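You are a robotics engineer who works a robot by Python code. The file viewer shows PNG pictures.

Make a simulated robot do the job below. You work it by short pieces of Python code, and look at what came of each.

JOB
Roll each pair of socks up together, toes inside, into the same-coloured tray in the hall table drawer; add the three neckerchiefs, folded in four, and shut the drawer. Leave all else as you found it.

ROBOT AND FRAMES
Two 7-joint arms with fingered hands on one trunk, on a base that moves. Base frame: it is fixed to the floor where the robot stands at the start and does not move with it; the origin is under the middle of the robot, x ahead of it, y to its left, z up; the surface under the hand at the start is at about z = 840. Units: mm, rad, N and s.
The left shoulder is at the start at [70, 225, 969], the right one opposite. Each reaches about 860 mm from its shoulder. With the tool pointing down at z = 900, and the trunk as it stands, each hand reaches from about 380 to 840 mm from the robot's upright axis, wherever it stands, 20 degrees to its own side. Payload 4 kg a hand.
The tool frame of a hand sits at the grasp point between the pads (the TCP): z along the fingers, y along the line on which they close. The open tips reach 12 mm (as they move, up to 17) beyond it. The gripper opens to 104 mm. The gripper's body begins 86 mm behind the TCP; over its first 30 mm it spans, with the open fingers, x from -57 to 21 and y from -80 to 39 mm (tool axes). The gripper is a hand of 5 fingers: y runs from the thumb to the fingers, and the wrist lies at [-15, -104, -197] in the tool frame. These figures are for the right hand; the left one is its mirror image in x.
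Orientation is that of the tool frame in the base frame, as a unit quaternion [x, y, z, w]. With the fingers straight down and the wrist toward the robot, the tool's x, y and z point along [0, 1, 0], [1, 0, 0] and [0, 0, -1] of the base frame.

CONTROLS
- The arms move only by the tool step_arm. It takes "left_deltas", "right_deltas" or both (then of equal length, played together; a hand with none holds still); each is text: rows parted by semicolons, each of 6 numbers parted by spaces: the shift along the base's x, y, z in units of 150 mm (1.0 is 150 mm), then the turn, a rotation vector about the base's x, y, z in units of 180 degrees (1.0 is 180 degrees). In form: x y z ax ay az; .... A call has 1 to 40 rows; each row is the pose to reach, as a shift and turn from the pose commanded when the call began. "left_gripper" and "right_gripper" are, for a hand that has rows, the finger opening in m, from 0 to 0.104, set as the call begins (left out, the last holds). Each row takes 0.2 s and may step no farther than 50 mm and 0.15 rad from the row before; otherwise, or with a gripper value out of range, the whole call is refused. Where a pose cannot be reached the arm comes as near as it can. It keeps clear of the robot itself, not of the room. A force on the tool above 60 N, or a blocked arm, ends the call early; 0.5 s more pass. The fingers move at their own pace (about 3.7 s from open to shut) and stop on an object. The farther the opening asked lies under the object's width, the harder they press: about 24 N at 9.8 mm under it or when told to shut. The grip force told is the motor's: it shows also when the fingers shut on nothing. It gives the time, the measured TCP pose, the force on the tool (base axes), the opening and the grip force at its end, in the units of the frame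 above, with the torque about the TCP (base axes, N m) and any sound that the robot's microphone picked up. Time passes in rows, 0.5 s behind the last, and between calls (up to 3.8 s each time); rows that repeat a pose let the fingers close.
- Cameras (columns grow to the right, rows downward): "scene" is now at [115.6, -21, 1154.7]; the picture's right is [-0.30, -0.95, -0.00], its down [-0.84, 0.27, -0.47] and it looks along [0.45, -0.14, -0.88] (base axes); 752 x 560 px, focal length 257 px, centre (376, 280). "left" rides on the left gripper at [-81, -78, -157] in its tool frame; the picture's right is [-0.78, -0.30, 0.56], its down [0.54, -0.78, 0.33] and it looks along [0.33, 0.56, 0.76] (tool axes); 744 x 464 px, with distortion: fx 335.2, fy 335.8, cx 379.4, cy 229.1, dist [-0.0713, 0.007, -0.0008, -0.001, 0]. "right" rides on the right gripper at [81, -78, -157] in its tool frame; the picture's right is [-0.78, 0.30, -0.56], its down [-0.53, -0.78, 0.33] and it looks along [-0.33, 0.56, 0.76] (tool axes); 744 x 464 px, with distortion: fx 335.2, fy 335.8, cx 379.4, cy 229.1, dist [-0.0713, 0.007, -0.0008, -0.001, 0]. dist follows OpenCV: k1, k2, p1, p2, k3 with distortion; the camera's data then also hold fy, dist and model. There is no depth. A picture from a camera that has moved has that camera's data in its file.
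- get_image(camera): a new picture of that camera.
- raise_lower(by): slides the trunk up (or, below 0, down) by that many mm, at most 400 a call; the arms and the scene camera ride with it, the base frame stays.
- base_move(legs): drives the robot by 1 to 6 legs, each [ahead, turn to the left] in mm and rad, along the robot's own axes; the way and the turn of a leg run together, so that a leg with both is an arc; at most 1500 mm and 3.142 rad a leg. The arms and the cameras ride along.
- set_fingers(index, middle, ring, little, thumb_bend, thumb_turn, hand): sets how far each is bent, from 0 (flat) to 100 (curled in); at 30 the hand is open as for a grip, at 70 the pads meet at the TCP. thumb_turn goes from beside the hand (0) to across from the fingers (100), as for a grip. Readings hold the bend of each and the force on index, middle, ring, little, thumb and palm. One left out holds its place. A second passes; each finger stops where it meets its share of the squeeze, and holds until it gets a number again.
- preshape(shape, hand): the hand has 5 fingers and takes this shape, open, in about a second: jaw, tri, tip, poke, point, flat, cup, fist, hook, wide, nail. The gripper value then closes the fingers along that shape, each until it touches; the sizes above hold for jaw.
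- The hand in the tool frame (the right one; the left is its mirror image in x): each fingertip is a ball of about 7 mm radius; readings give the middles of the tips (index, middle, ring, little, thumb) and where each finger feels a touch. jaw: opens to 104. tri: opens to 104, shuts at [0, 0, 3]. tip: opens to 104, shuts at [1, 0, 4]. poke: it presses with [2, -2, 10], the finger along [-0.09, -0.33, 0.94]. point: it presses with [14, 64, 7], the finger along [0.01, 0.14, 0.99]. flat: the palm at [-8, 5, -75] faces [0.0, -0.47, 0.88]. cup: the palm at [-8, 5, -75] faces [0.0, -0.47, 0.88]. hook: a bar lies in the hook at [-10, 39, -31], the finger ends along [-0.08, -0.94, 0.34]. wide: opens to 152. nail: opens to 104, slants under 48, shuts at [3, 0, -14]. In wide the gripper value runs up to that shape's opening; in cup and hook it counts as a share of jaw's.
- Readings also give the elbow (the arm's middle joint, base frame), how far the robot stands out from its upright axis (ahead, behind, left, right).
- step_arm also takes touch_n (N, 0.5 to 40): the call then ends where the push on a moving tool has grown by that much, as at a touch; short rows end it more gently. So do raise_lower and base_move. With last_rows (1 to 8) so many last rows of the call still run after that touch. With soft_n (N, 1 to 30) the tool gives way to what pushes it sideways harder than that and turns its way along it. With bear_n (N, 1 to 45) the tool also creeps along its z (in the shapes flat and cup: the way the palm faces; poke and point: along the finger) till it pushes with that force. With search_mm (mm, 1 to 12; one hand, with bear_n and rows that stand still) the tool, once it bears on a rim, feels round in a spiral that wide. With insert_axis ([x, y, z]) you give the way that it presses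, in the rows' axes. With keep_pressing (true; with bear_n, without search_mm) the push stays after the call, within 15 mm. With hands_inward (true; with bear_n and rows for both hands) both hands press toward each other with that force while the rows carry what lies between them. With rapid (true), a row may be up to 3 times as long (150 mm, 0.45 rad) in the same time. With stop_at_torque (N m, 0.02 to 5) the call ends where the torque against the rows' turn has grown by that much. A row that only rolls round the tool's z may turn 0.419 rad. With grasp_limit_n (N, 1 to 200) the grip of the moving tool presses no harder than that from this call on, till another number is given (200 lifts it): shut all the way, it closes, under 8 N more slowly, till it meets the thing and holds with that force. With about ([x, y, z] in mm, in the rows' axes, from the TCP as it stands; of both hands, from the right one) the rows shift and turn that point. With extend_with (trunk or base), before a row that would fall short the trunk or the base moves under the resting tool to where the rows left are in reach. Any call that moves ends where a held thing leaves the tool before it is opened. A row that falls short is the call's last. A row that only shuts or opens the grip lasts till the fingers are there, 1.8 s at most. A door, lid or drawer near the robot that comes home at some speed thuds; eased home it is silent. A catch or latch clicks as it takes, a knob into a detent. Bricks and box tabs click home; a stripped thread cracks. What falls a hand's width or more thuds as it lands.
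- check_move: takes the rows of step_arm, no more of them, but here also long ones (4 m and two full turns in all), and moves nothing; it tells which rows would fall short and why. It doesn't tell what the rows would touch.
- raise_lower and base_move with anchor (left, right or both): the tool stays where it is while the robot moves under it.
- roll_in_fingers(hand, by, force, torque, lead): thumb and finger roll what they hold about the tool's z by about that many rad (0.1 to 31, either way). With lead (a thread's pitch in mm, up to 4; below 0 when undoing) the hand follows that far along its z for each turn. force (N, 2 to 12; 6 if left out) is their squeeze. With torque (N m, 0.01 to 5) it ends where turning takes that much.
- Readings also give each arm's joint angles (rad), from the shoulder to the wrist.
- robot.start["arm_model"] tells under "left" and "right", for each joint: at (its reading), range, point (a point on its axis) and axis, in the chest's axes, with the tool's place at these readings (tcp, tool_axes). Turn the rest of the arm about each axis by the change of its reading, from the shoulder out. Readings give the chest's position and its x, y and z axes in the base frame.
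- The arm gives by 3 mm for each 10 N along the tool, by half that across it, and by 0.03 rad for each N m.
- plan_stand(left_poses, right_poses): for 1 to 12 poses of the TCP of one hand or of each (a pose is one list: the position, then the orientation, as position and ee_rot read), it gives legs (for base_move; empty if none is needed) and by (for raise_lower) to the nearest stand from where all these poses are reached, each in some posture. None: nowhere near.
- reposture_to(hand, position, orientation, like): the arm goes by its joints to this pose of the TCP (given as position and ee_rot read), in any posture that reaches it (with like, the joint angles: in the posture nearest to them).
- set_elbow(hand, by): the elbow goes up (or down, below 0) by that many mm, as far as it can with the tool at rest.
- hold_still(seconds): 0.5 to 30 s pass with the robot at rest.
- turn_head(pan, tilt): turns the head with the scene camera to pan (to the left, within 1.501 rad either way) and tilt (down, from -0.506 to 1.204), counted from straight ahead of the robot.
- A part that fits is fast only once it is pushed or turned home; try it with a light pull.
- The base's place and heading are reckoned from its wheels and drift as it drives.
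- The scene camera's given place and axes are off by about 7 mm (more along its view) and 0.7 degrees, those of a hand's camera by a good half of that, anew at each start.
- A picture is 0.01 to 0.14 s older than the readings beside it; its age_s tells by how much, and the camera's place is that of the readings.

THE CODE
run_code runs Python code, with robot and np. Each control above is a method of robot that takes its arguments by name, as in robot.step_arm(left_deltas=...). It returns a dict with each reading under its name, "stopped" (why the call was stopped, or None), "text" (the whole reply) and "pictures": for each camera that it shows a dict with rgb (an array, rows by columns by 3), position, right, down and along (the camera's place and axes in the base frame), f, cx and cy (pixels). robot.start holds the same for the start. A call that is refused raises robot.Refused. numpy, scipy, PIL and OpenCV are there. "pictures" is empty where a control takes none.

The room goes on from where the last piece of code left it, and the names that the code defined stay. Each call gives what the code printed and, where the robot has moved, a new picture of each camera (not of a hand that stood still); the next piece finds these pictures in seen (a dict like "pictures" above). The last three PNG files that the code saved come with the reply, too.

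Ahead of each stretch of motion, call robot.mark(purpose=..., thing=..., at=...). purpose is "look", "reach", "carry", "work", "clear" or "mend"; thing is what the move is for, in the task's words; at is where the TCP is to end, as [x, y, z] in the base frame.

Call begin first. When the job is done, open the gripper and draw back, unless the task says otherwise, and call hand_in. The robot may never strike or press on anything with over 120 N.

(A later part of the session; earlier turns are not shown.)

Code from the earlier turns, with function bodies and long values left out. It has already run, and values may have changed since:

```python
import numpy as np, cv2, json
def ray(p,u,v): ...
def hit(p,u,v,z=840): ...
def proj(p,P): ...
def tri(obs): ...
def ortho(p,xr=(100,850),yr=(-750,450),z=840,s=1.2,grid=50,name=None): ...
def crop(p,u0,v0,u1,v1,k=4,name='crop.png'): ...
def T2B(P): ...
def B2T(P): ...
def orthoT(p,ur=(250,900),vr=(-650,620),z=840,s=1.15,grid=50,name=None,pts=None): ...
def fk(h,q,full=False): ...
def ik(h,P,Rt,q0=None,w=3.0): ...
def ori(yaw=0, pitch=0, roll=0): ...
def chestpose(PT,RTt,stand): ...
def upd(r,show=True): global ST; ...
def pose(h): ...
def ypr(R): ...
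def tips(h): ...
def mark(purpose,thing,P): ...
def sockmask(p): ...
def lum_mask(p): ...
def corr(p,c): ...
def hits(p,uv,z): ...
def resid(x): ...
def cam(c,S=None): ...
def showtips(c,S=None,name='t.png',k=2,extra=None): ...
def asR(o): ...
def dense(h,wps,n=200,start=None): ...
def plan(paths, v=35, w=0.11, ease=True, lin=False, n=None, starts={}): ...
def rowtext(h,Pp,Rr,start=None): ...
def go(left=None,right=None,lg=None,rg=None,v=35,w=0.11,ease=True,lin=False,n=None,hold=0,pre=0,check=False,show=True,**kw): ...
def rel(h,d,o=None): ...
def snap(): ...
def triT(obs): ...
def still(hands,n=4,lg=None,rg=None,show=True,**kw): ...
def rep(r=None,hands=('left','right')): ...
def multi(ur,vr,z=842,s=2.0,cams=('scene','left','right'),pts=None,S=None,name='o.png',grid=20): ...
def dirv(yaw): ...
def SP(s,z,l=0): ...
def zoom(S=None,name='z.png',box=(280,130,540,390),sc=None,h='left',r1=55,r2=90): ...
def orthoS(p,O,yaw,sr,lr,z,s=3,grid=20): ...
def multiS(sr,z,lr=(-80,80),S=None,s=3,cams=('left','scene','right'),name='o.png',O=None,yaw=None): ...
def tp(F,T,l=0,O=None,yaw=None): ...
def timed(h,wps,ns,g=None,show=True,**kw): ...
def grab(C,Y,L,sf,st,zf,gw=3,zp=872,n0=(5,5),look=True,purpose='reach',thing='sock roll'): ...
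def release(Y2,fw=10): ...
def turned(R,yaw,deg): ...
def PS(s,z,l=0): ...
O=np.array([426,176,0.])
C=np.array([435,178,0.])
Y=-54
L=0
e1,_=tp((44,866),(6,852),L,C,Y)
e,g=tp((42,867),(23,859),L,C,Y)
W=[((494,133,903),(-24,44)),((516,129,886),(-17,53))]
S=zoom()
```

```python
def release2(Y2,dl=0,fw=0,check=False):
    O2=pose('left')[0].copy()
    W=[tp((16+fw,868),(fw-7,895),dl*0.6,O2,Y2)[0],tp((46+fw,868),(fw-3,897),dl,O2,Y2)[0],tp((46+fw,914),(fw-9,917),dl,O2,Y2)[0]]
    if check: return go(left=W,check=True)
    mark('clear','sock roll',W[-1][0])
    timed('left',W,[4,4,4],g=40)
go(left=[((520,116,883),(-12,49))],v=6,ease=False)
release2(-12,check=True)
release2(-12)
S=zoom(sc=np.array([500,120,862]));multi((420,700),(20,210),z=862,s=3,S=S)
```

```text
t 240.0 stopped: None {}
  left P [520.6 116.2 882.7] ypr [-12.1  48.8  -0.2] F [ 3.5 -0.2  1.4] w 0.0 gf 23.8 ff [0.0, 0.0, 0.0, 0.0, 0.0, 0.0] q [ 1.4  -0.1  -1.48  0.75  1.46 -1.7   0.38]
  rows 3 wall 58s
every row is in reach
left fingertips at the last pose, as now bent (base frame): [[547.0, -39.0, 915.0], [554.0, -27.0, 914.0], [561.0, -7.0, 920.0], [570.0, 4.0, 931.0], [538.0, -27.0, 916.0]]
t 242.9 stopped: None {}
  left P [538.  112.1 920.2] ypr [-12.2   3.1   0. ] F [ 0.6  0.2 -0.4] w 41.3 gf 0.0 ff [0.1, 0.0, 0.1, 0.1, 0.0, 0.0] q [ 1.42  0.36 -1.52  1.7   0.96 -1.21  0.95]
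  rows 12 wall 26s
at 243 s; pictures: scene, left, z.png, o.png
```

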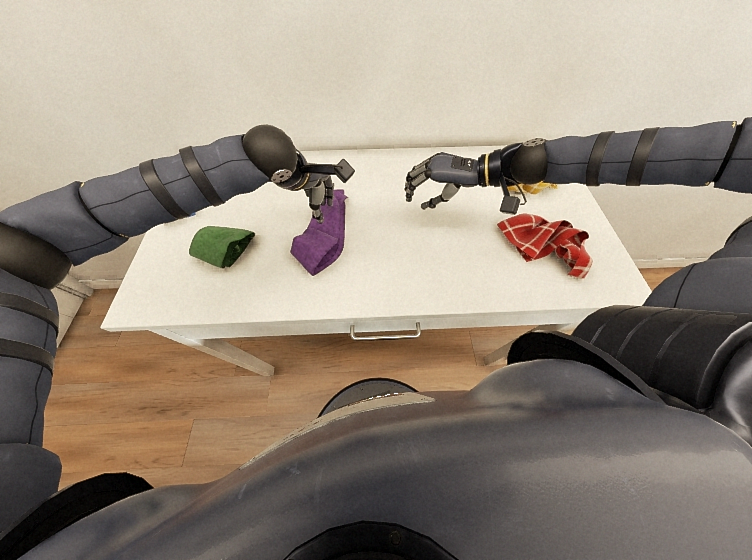

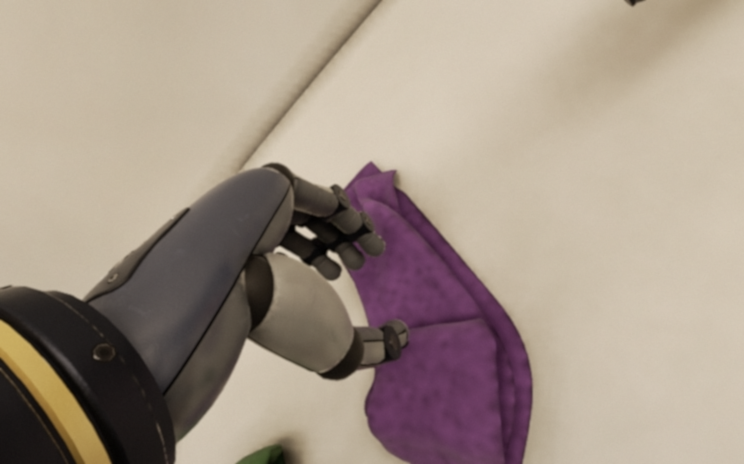

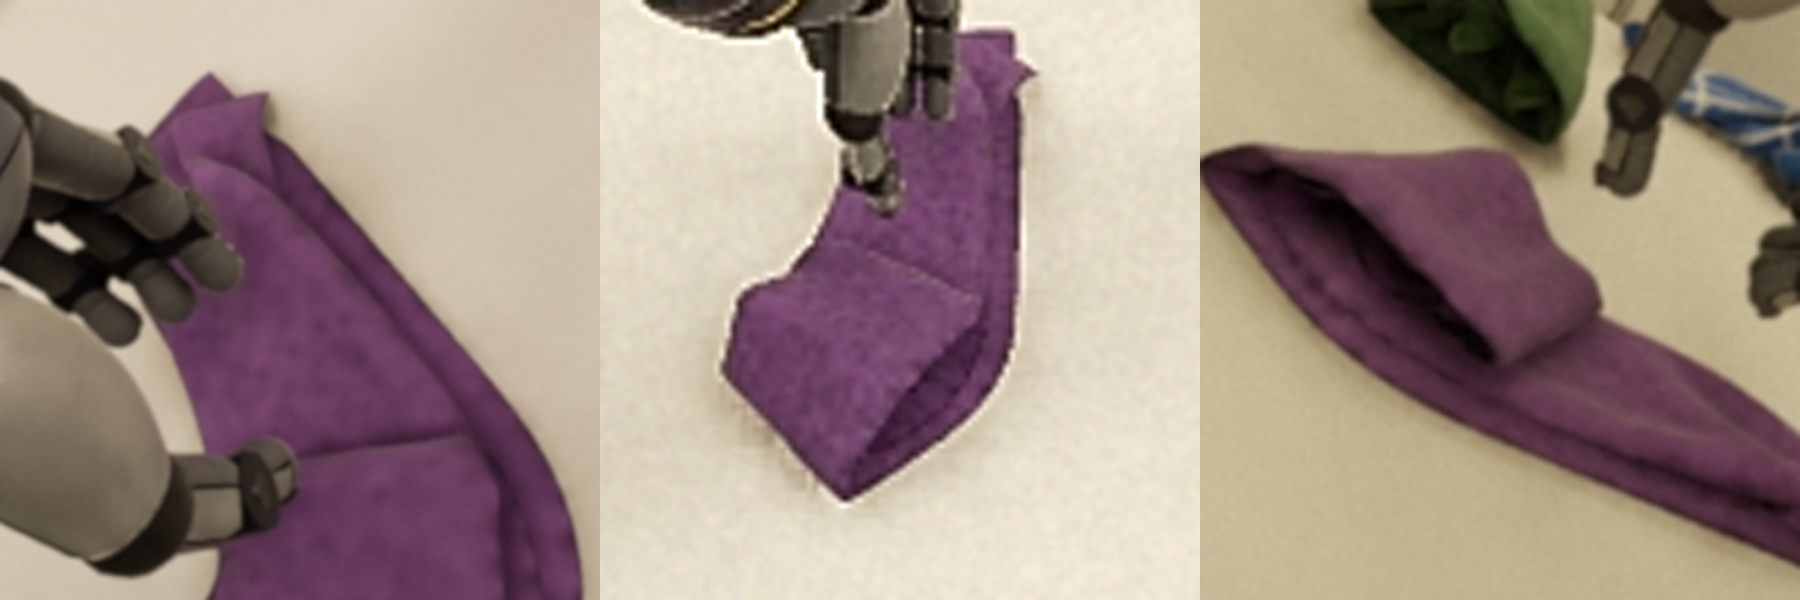

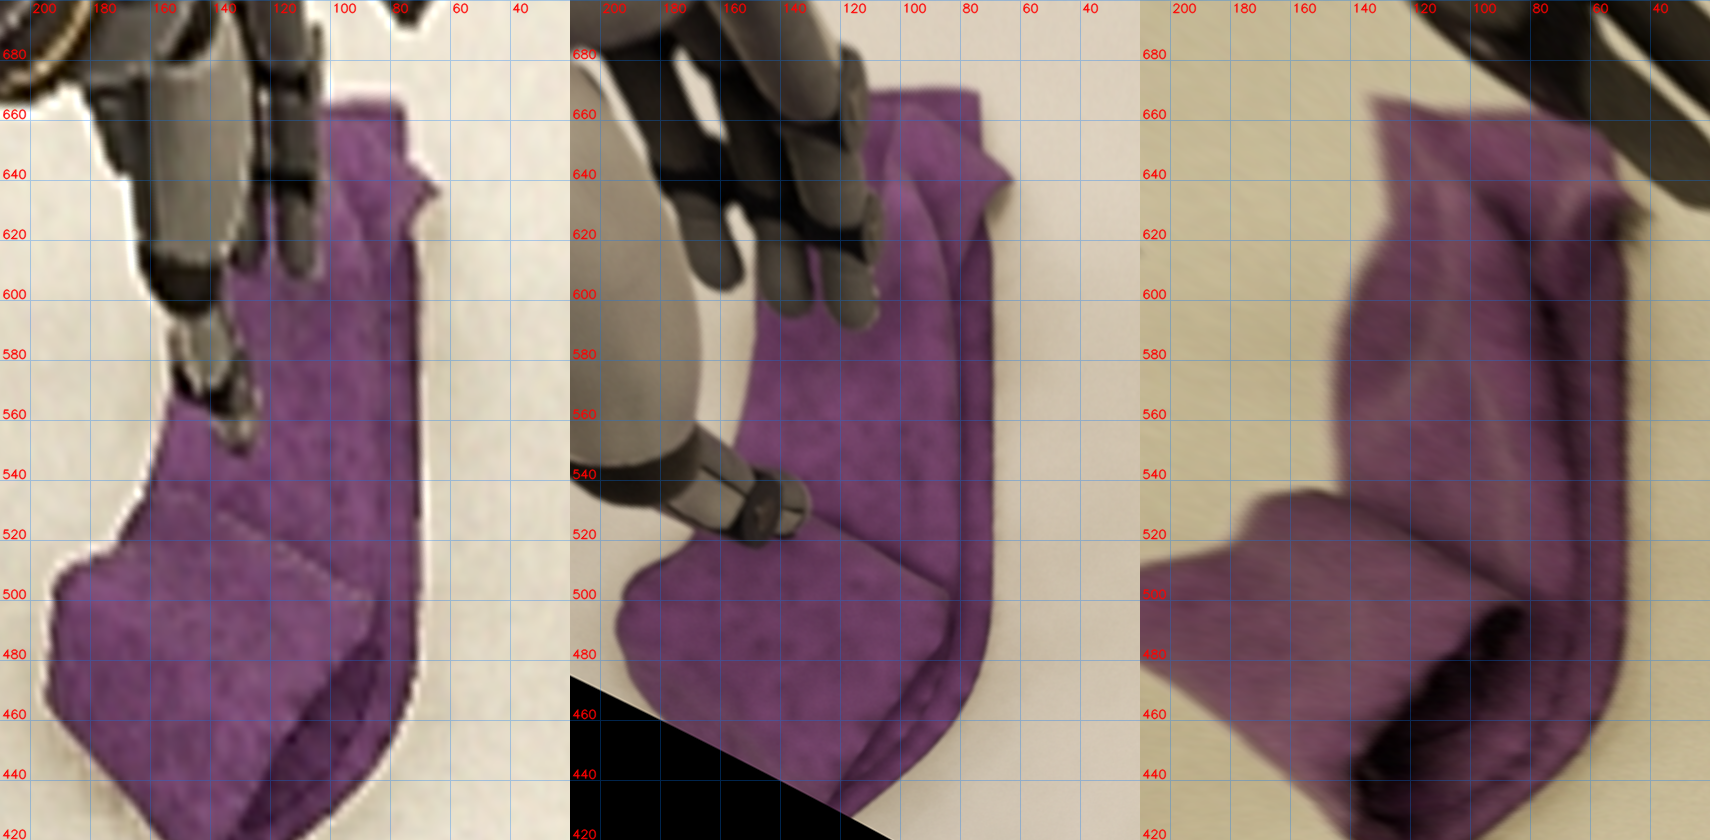

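```python
C=np.array([480,142,0.]);Y=-36;L=-4
g=grab(C,Y,L,22,-57,882,n0=(6,5),thing='purple sock roll',look=False)
mark('work','roll the purple socks',(515,119,886))
e1,_=tp((20,871),(-30,852),L,C,Y);e,g=tp((16,872),(-7,861),L,C,Y)
timed('left',[e1,e],[6,7],g=3)
S=zoom(name='z1.png')
W=[((479,133,890),(-30,-2)),((481,129,902),(-20,25)),((488,124,901),(-11,49)),((500,120,892),(-6,60))]
go(left=W,check=True)
go(left=W,v=12,w=0.11,lg=0)
S=zoom()
```

```text
t 245.5 stopped: None {}
  left P [463.1 149.7 868.7] ypr [-35.8 -20.6   0.2] F [-1.4  0.5  1.1] w 67.5 gf 0.0 ff [0.1, 0.0, 0.0, 0.0, 0.0, 0.0] q [ 1.09  0.81 -1.52  2.07  0.52 -0.58  0.74]
  rows 11 wall 6s
t 248.6 stopped: None {}
  left P [479.8 137.  870.8] ypr [-35.9 -25.7  -0.3] F [-2.4  0.4 -0.5] w 4.3 gf 9.0 ff [0.0, 0.0, 0.0, 0.1, 0.0, 0.1] q [ 1.01  0.78 -1.46  2.02  0.42 -0.51  0.77]
  rows 13 wall 35s
every row is in reach
left fingertips at the last pose, as now bent (base frame): [[513.0, -21.0, 882.0], [519.0, -5.0, 883.0], [525.0, 11.0, 888.0], [541.0, 21.0, 894.0], [506.0, -11.0, 901.0]]
t 252.3 stopped: None {}
  left P [500.2 119.8 891.1] ypr [-6.1 60.1  0.3] F [ 2.2 -0.6  1.5] w 0.0 gf 24.0 ff [0.0, 0.1, 0.0, 0.1, 0.1, 0.0] q [ 1.42 -0.18 -1.59  0.54  1.63 -1.82  0.36]
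  rows 16 wall 56s
at 252 s; pictures: scene, left, z1.png, z.png
```

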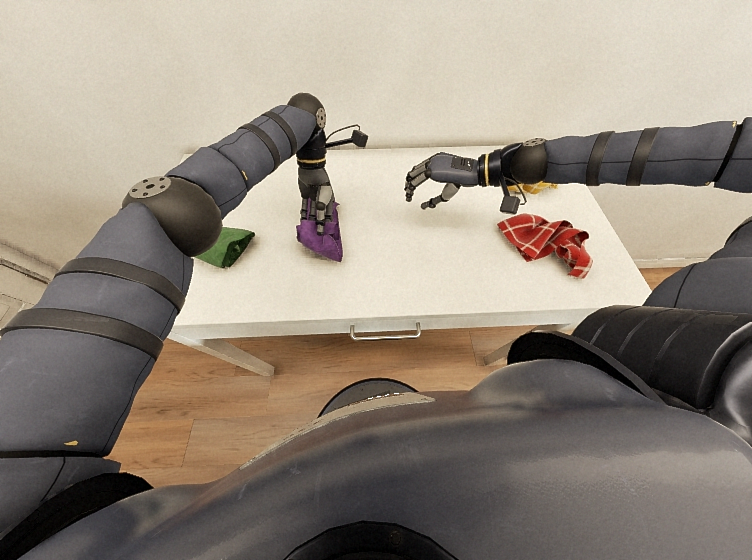

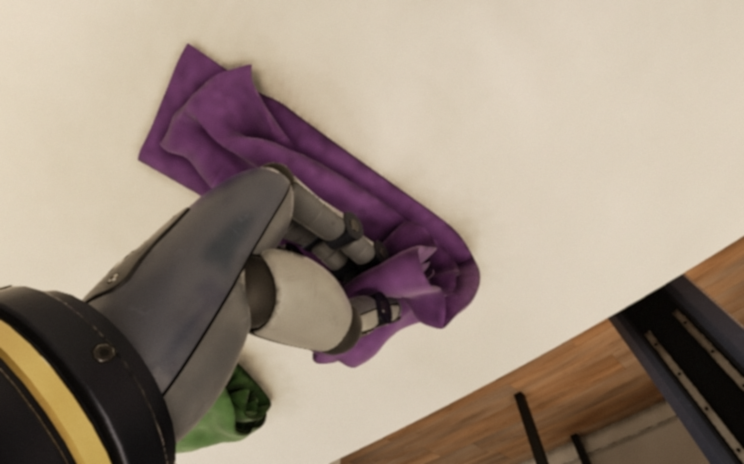

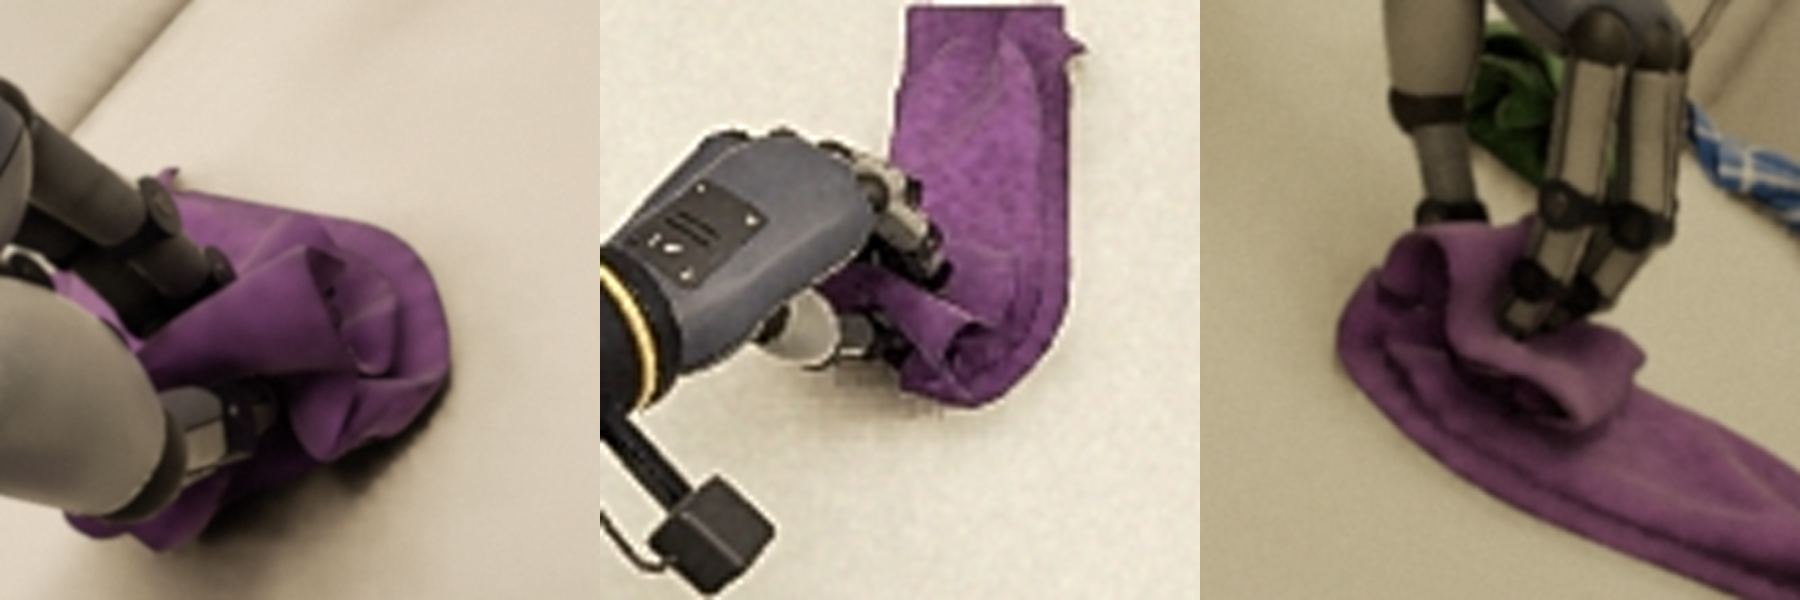

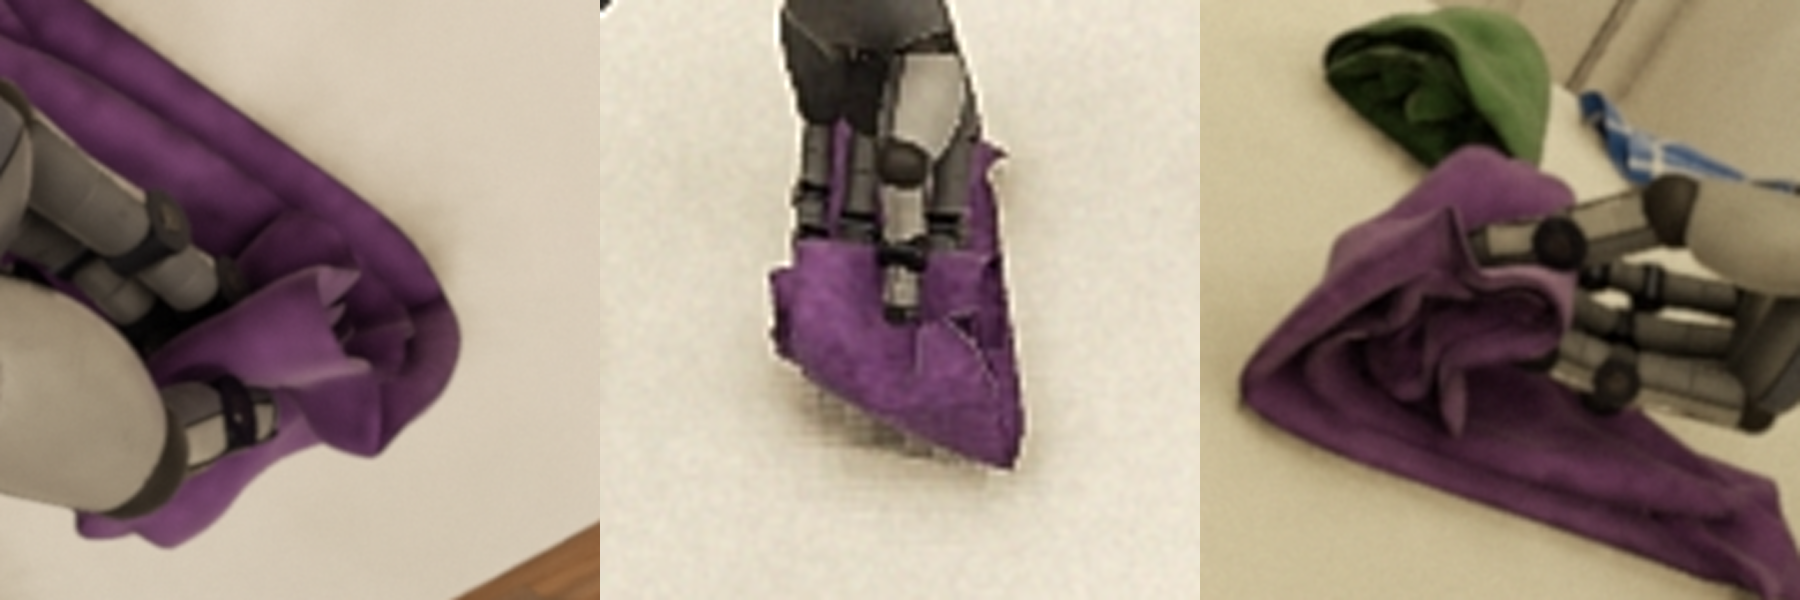

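```python
W=[((514,118,886),(-5,55)),((528,117,880),(-4,48))]
go(left=W,check=True)
go(left=W,v=9,ease=False)
release2(-4,check=True,fw=0)
release2(-4,fw=0)
S=zoom(sc=np.array([510,120,862]));multi((420,680),(20,210),z=862,s=3,S=S)
```

```text
every row is in reach
left fingertips at the last pose, as now bent (base frame): [[537.0, -32.0, 874.0], [544.0, -14.0, 874.0], [549.0, 1.0, 879.0], [564.0, 13.0, 887.0], [529.0, -22.0, 888.0]]
t 254.0 stopped: None {}
  left P [528.4 117.  880.5] ypr [-4.1 48.  -0.4] F [2.  0.3 1.1] w 0.0 gf 23.9 ff [0.0, 0.0, 0.1, 0.1, 0.1, 0.1] q [ 1.44 -0.08 -1.61  0.74  1.6  -1.62  0.49]
  rows 4 wall 19s
every row is in reach
left fingertips at the last pose, as now bent (base frame): [[561.0, -40.0, 914.0], [567.0, -22.0, 915.0], [568.0, -5.0, 918.0], [574.0, 9.0, 931.0], [545.0, -27.0, 916.0]]
t 256.9 stopped: None {}
  left P [547.  116.  919.2] ypr [-3.9  2.9  0.1] F [ 0.2  0.1 -0.9] w 40.6 gf 0.0 ff [0.1, 0.0, 0.0, 0.0, 0.1, 0.0] q [ 1.55  0.32 -1.68  1.68  0.99 -1.18  1.17]
  rows 12 wall 27s
at 257 s; pictures: scene, left, z.png, o.png
```

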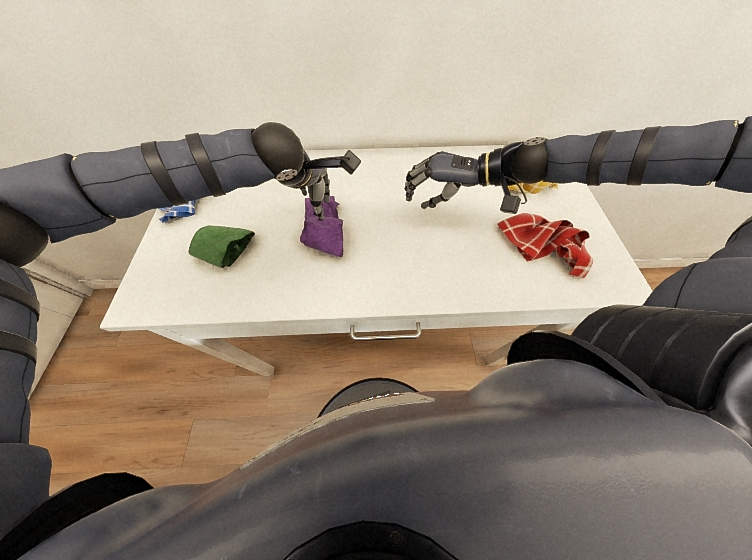

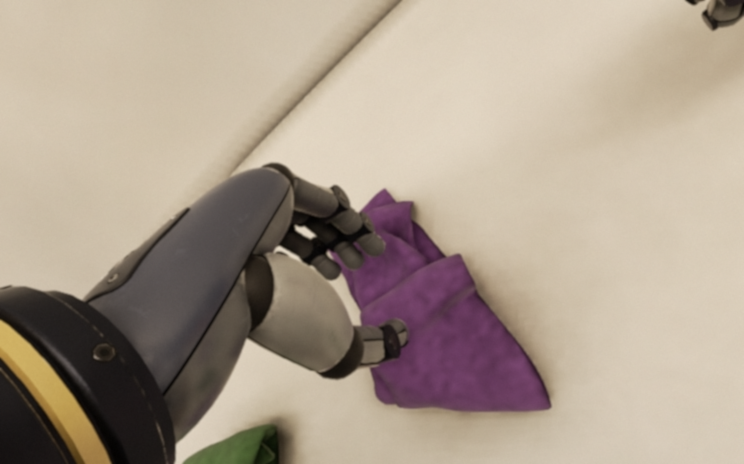

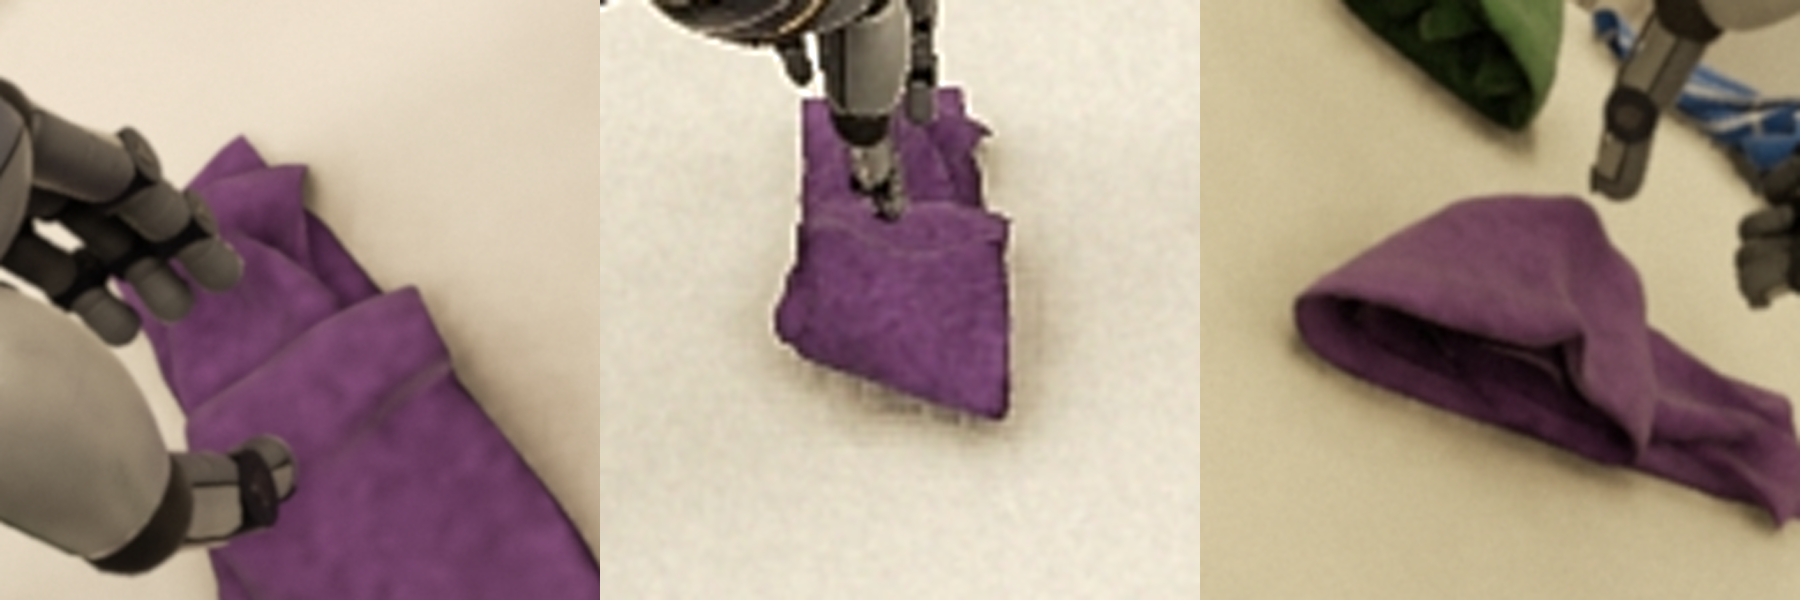

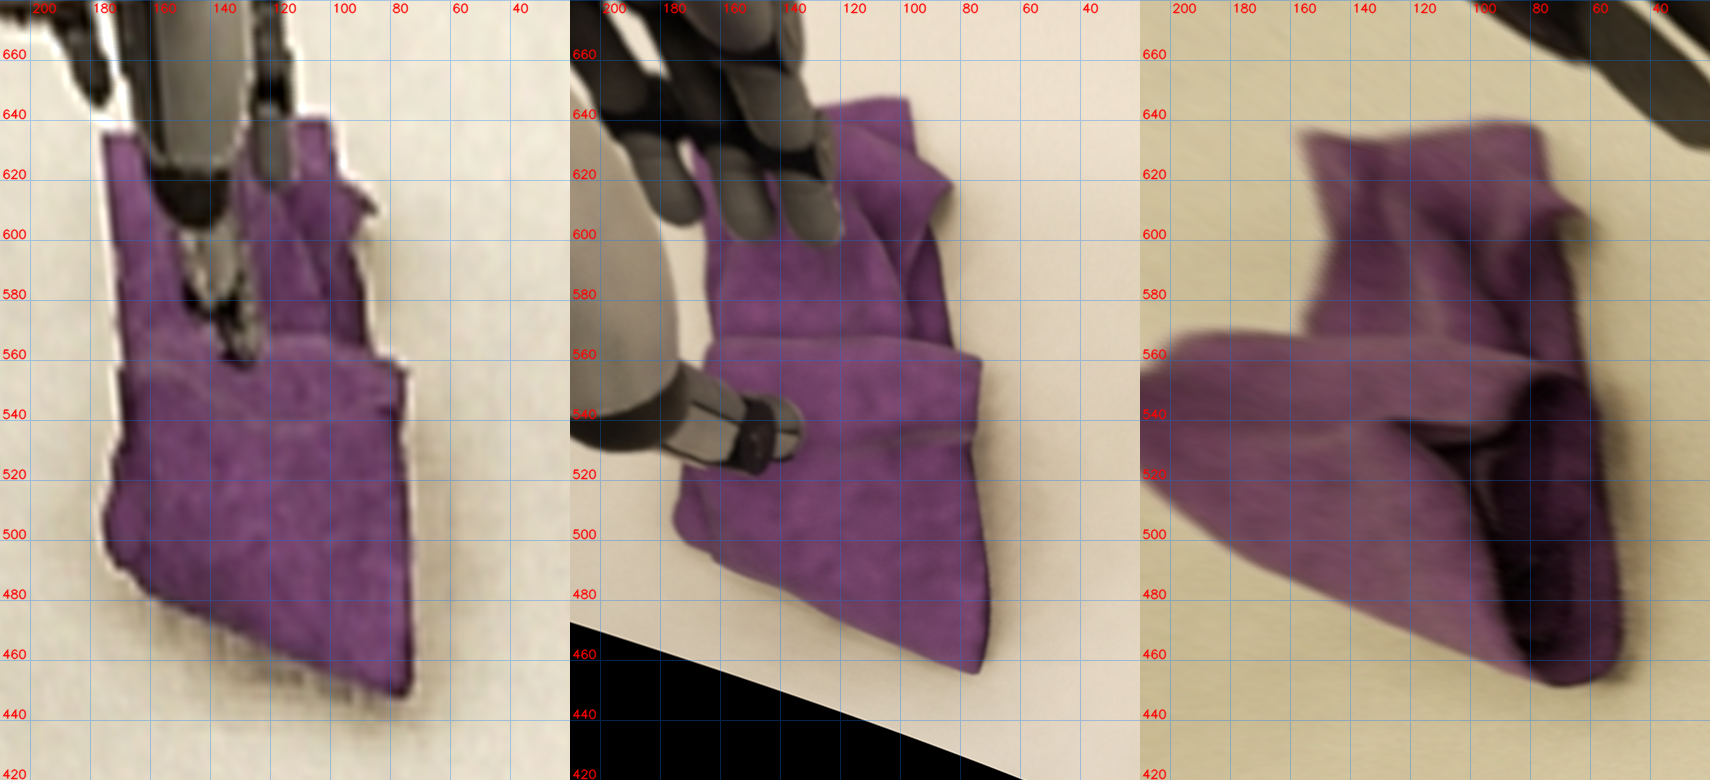

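```python
C=np.array([518,121,0.]);Y=-10;L=-5
g=grab(C,Y,L,26,-60,885,n0=(6,5),thing='purple sock roll',look=False)
mark('work','roll the purple socks',(510,122,884))
e1,_=tp((24,873),(-30,852),L,C,Y);e,g=tp((16,873),(-8,862),L,C,Y)
timed('left',[e1,e],[7,7],g=4)
S=zoom(name='z1.png')
W=[((506,117,891),(-8,-2)),((492,118,904),(-5,25)),((484,118,903),(-2,49)),((490,119,893),(0,62)),((504,119,885),(0,57))]
go(left=W,check=True)
go(left=W,v=12,w=0.11,lg=1)
S=zoom()
```

```text
t 259.5 stopped: None {}
  left P [498.8 119.8 871.2] ypr [ -9.9 -20.8  -0.1] F [-2.1 -0.2  1.2] w 75.7 gf 0.3 ff [0.0, 0.0, 0.1, 0.1, 0.0, 0.0] q [ 1.32  0.52 -1.81  2.05  0.16 -1.11  1.53]
  rows 11 wall 4s
t 262.8 stopped: None {}
  left P [519.4 115.1 871. ] ypr [-10.  -24.6  -0. ] F [-2.4  0.1  0.7] w 7.0 gf 11.2 ff [0.1, 0.0, 0.0, 0.0, 0.0, 0.0] q [ 1.28  0.5  -1.79  1.99  0.07 -1.08  1.55]
  rows 14 wall 36s
every row is in reach
left fingertips at the last pose, as now bent (base frame): [[518.0, -23.0, 875.0], [522.0, -5.0, 875.0], [526.0, 10.0, 881.0], [541.0, 22.0, 888.0], [508.0, -14.0, 895.0]]
t 266.7 stopped: None {}
  left P [504.4 118.5 885.3] ypr [-0.4 57.4 -0.2] F [ 2.3 -2.4  1.6] w 0.0 gf 24.1 ff [0.1, 0.0, 0.0, 0.0, 0.0, 0.0] q [ 1.44 -0.11 -1.66  0.65  1.72 -1.73  0.5 ]
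  rows 17 wall 69s
at 267 s; pictures: scene, left, z1.png, z.png
```

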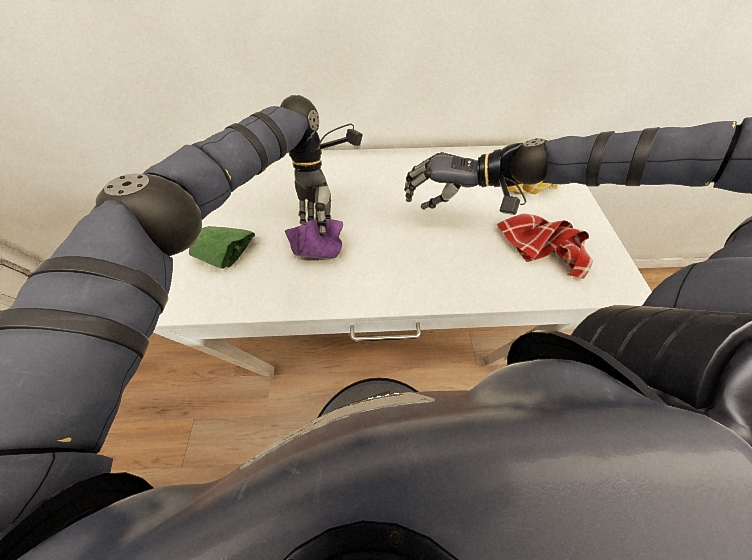

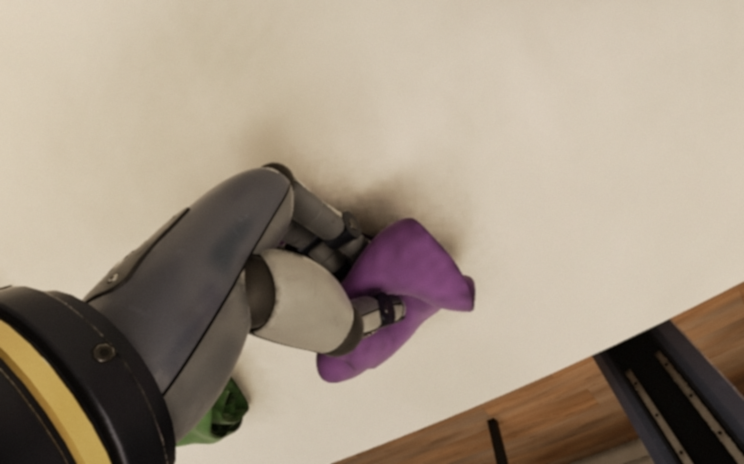

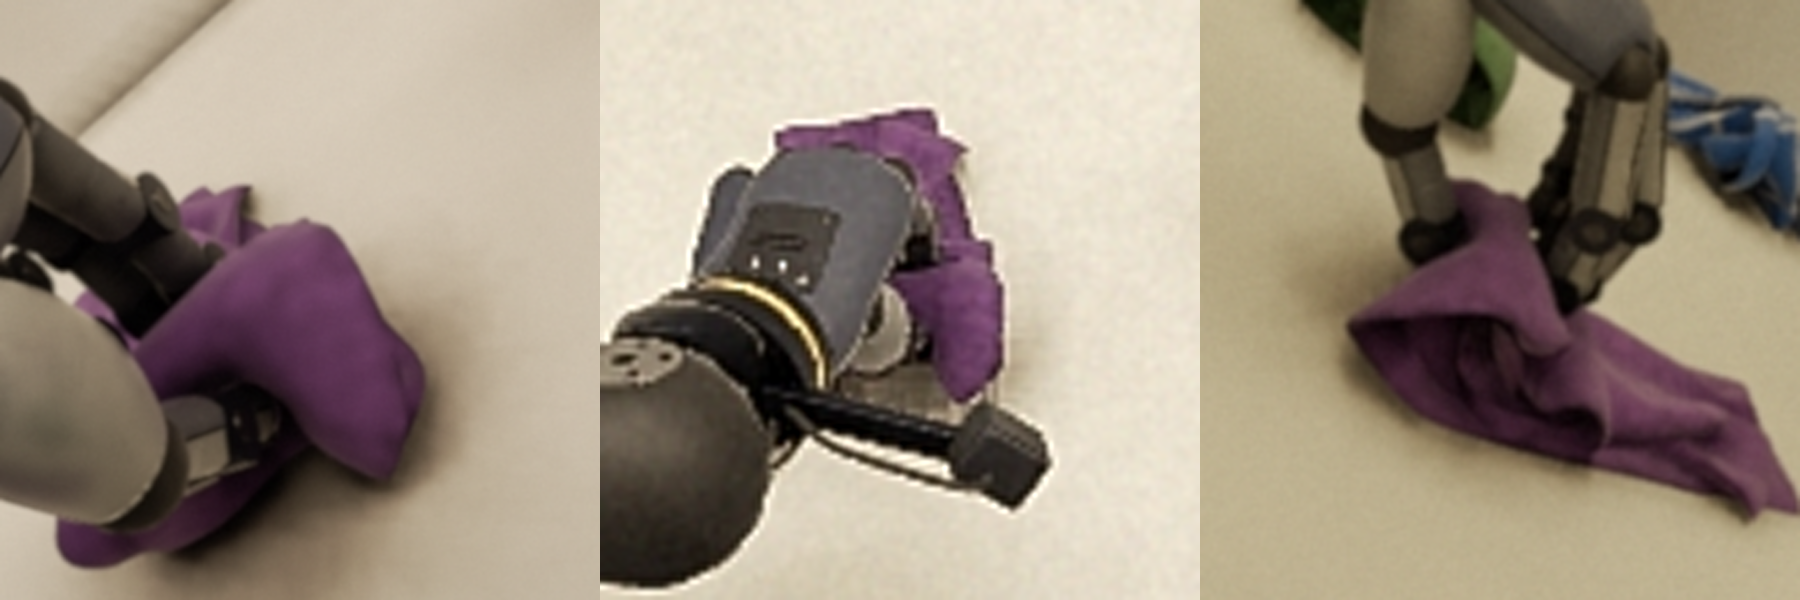

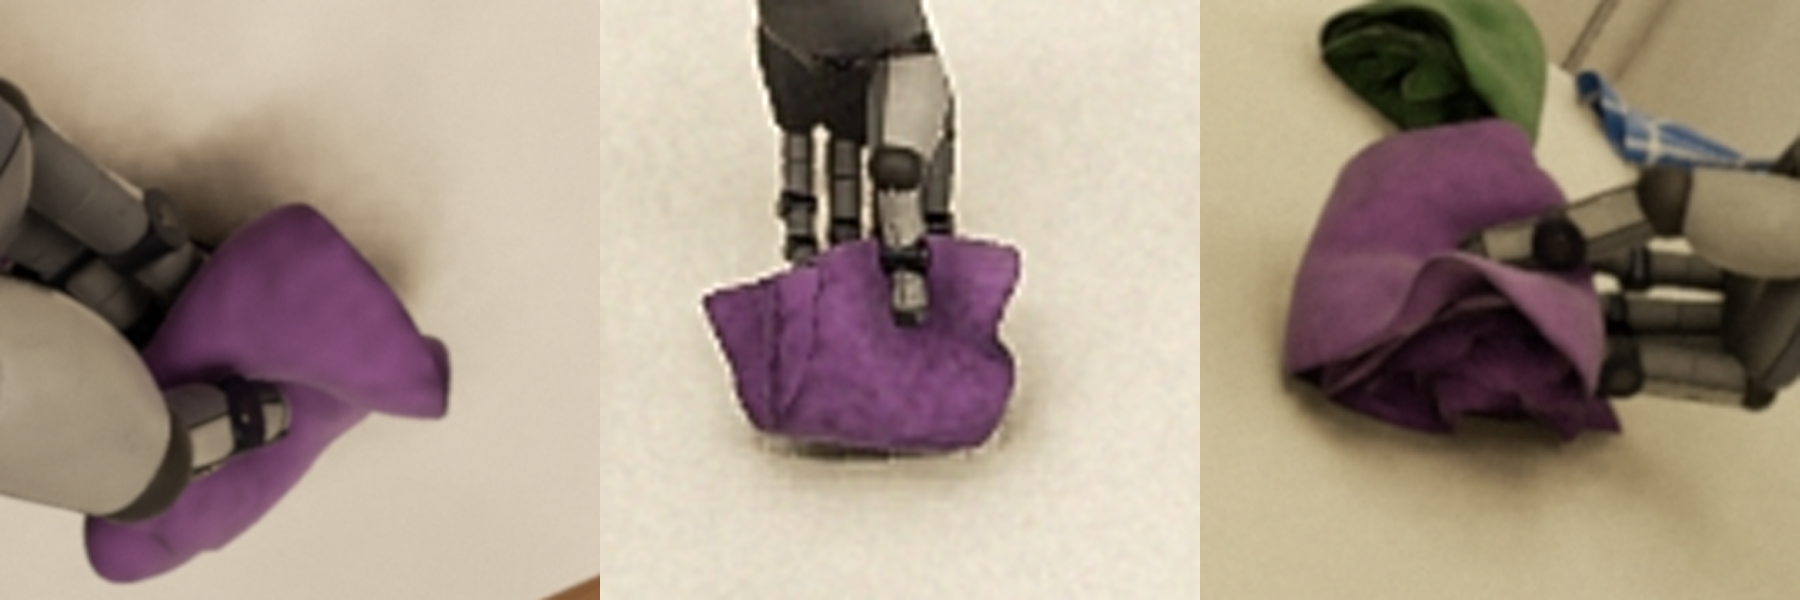

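```python
release2(0,fw=3)
S=zoom(sc=np.array([505,125,862]));multi((420,640),(30,230),z=865,s=3,S=S)
```

```text
t 269.5 stopped: None {}
  left P [525.5 119.3 919.2] ypr [ 0.   2.8 -0.2] F [0.  0.  0.2] w 40.6 gf 0.1 ff [0.0, 0.0, 0.1, 0.1, 0.1, 0.1] q [ 1.63  0.34 -1.79  1.77  0.99 -1.17  1.35]
  rows 12 wall 32s
at 270 s; pictures: scene, left, z.png, o.png
```

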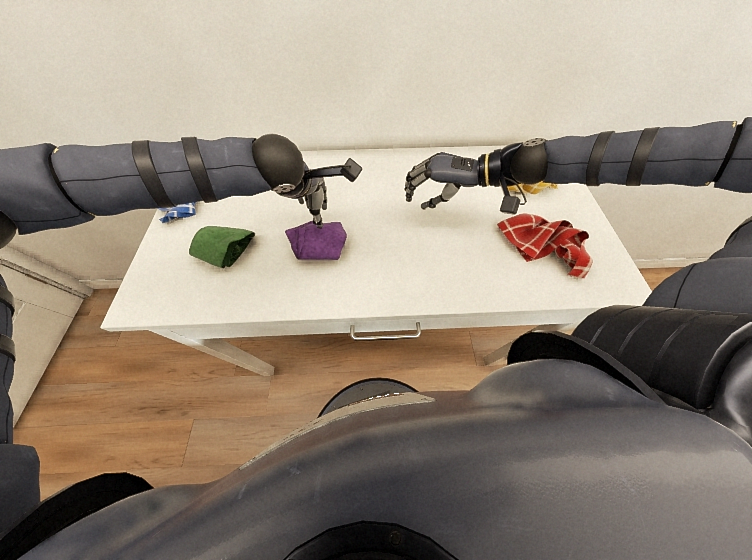

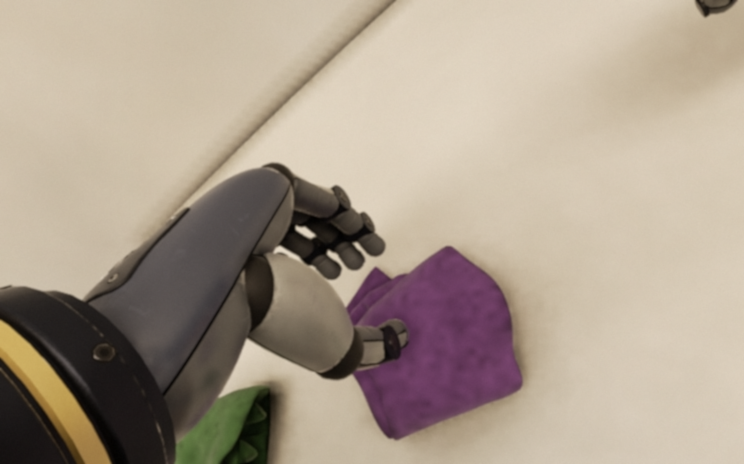

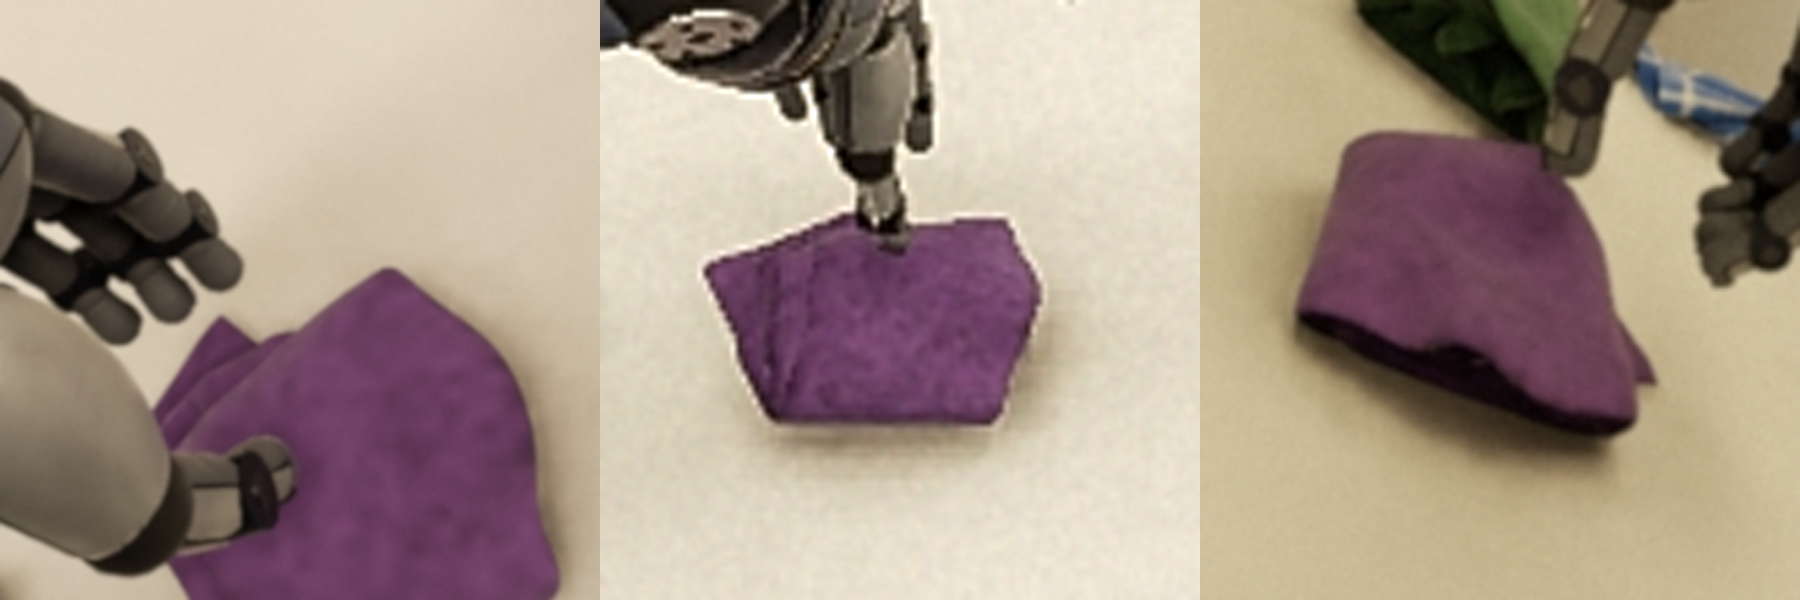

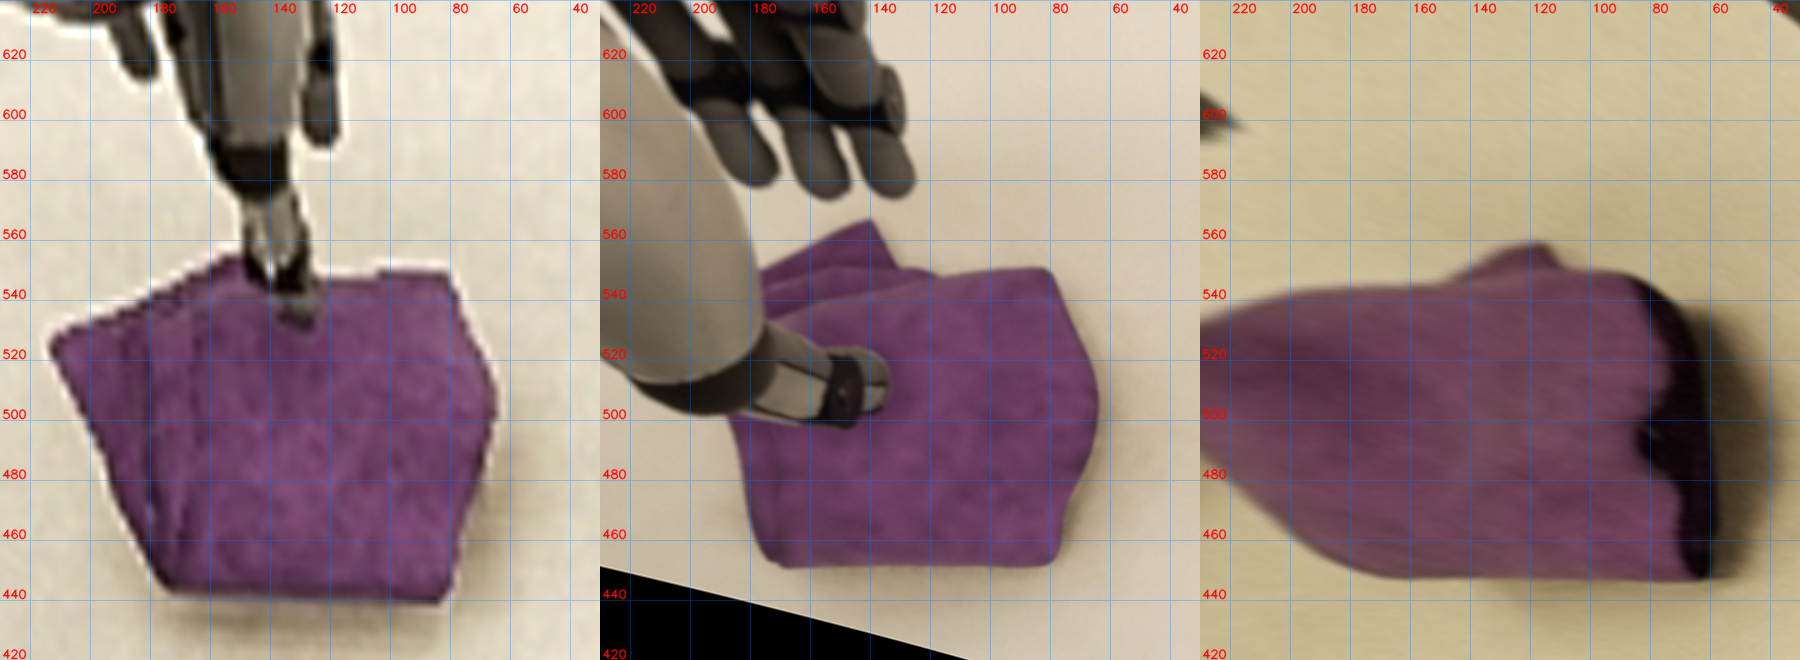

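```python
C=np.array([497,130,0.]);Y=13;L=-3
g=grab(C,Y,L,24,-63,888,n0=(6,5),thing='purple sock roll',look=False)
mark('work','roll the purple socks',(495,125,887))
e1,_=tp((23,876),(-32,852),L,C,Y);e,g=tp((16,876),(-9,864),L,C,Y)
timed('left',[e1,e],[7,7],g=6)
S=zoom(name='z1.png')
W=[((490,124,892),(16,-2)),((480,121,905),(19,25)),((476,119,904),(21,49)),((483,122,895),(22,60)),((494,126,887),(22,57))]
go(left=W,check=True)
```

```text
t 272.2 stopped: None {}
  left P [477.7 122.4 873.2] ypr [ 13.1 -22.6   0.2] F [0.2 0.9 0.9] w 78.4 gf 0.0 ff [0.1, 0.0, 0.0, 0.0, 0.0, 0.0] q [ 1.5   0.26 -2.04  2.07  0.29 -1.61  2.04]
  rows 11 wall 11s
t 275.4 stopped: None {}
  left P [499.6 127.  872.9] ypr [ 13.1 -25.3   0.1] F [-1.6  0.6 -1.2] w 2.3 gf 0.8 ff [0.0, 0.0, 0.0, 0.0, 0.0, 0.0] q [ 1.5   0.25 -2.05  2.01  0.24 -1.57  2.04]
  rows 14 wall 55s
every row is in reach
left fingertips at the last pose, as now bent (base frame): [[510.0, -13.0, 878.0], [509.0, 4.0, 878.0], [507.0, 21.0, 885.0], [516.0, 36.0, 892.0], [496.0, -10.0, 902.0]]
at 276 s; pictures: scene, left, z1.png
```

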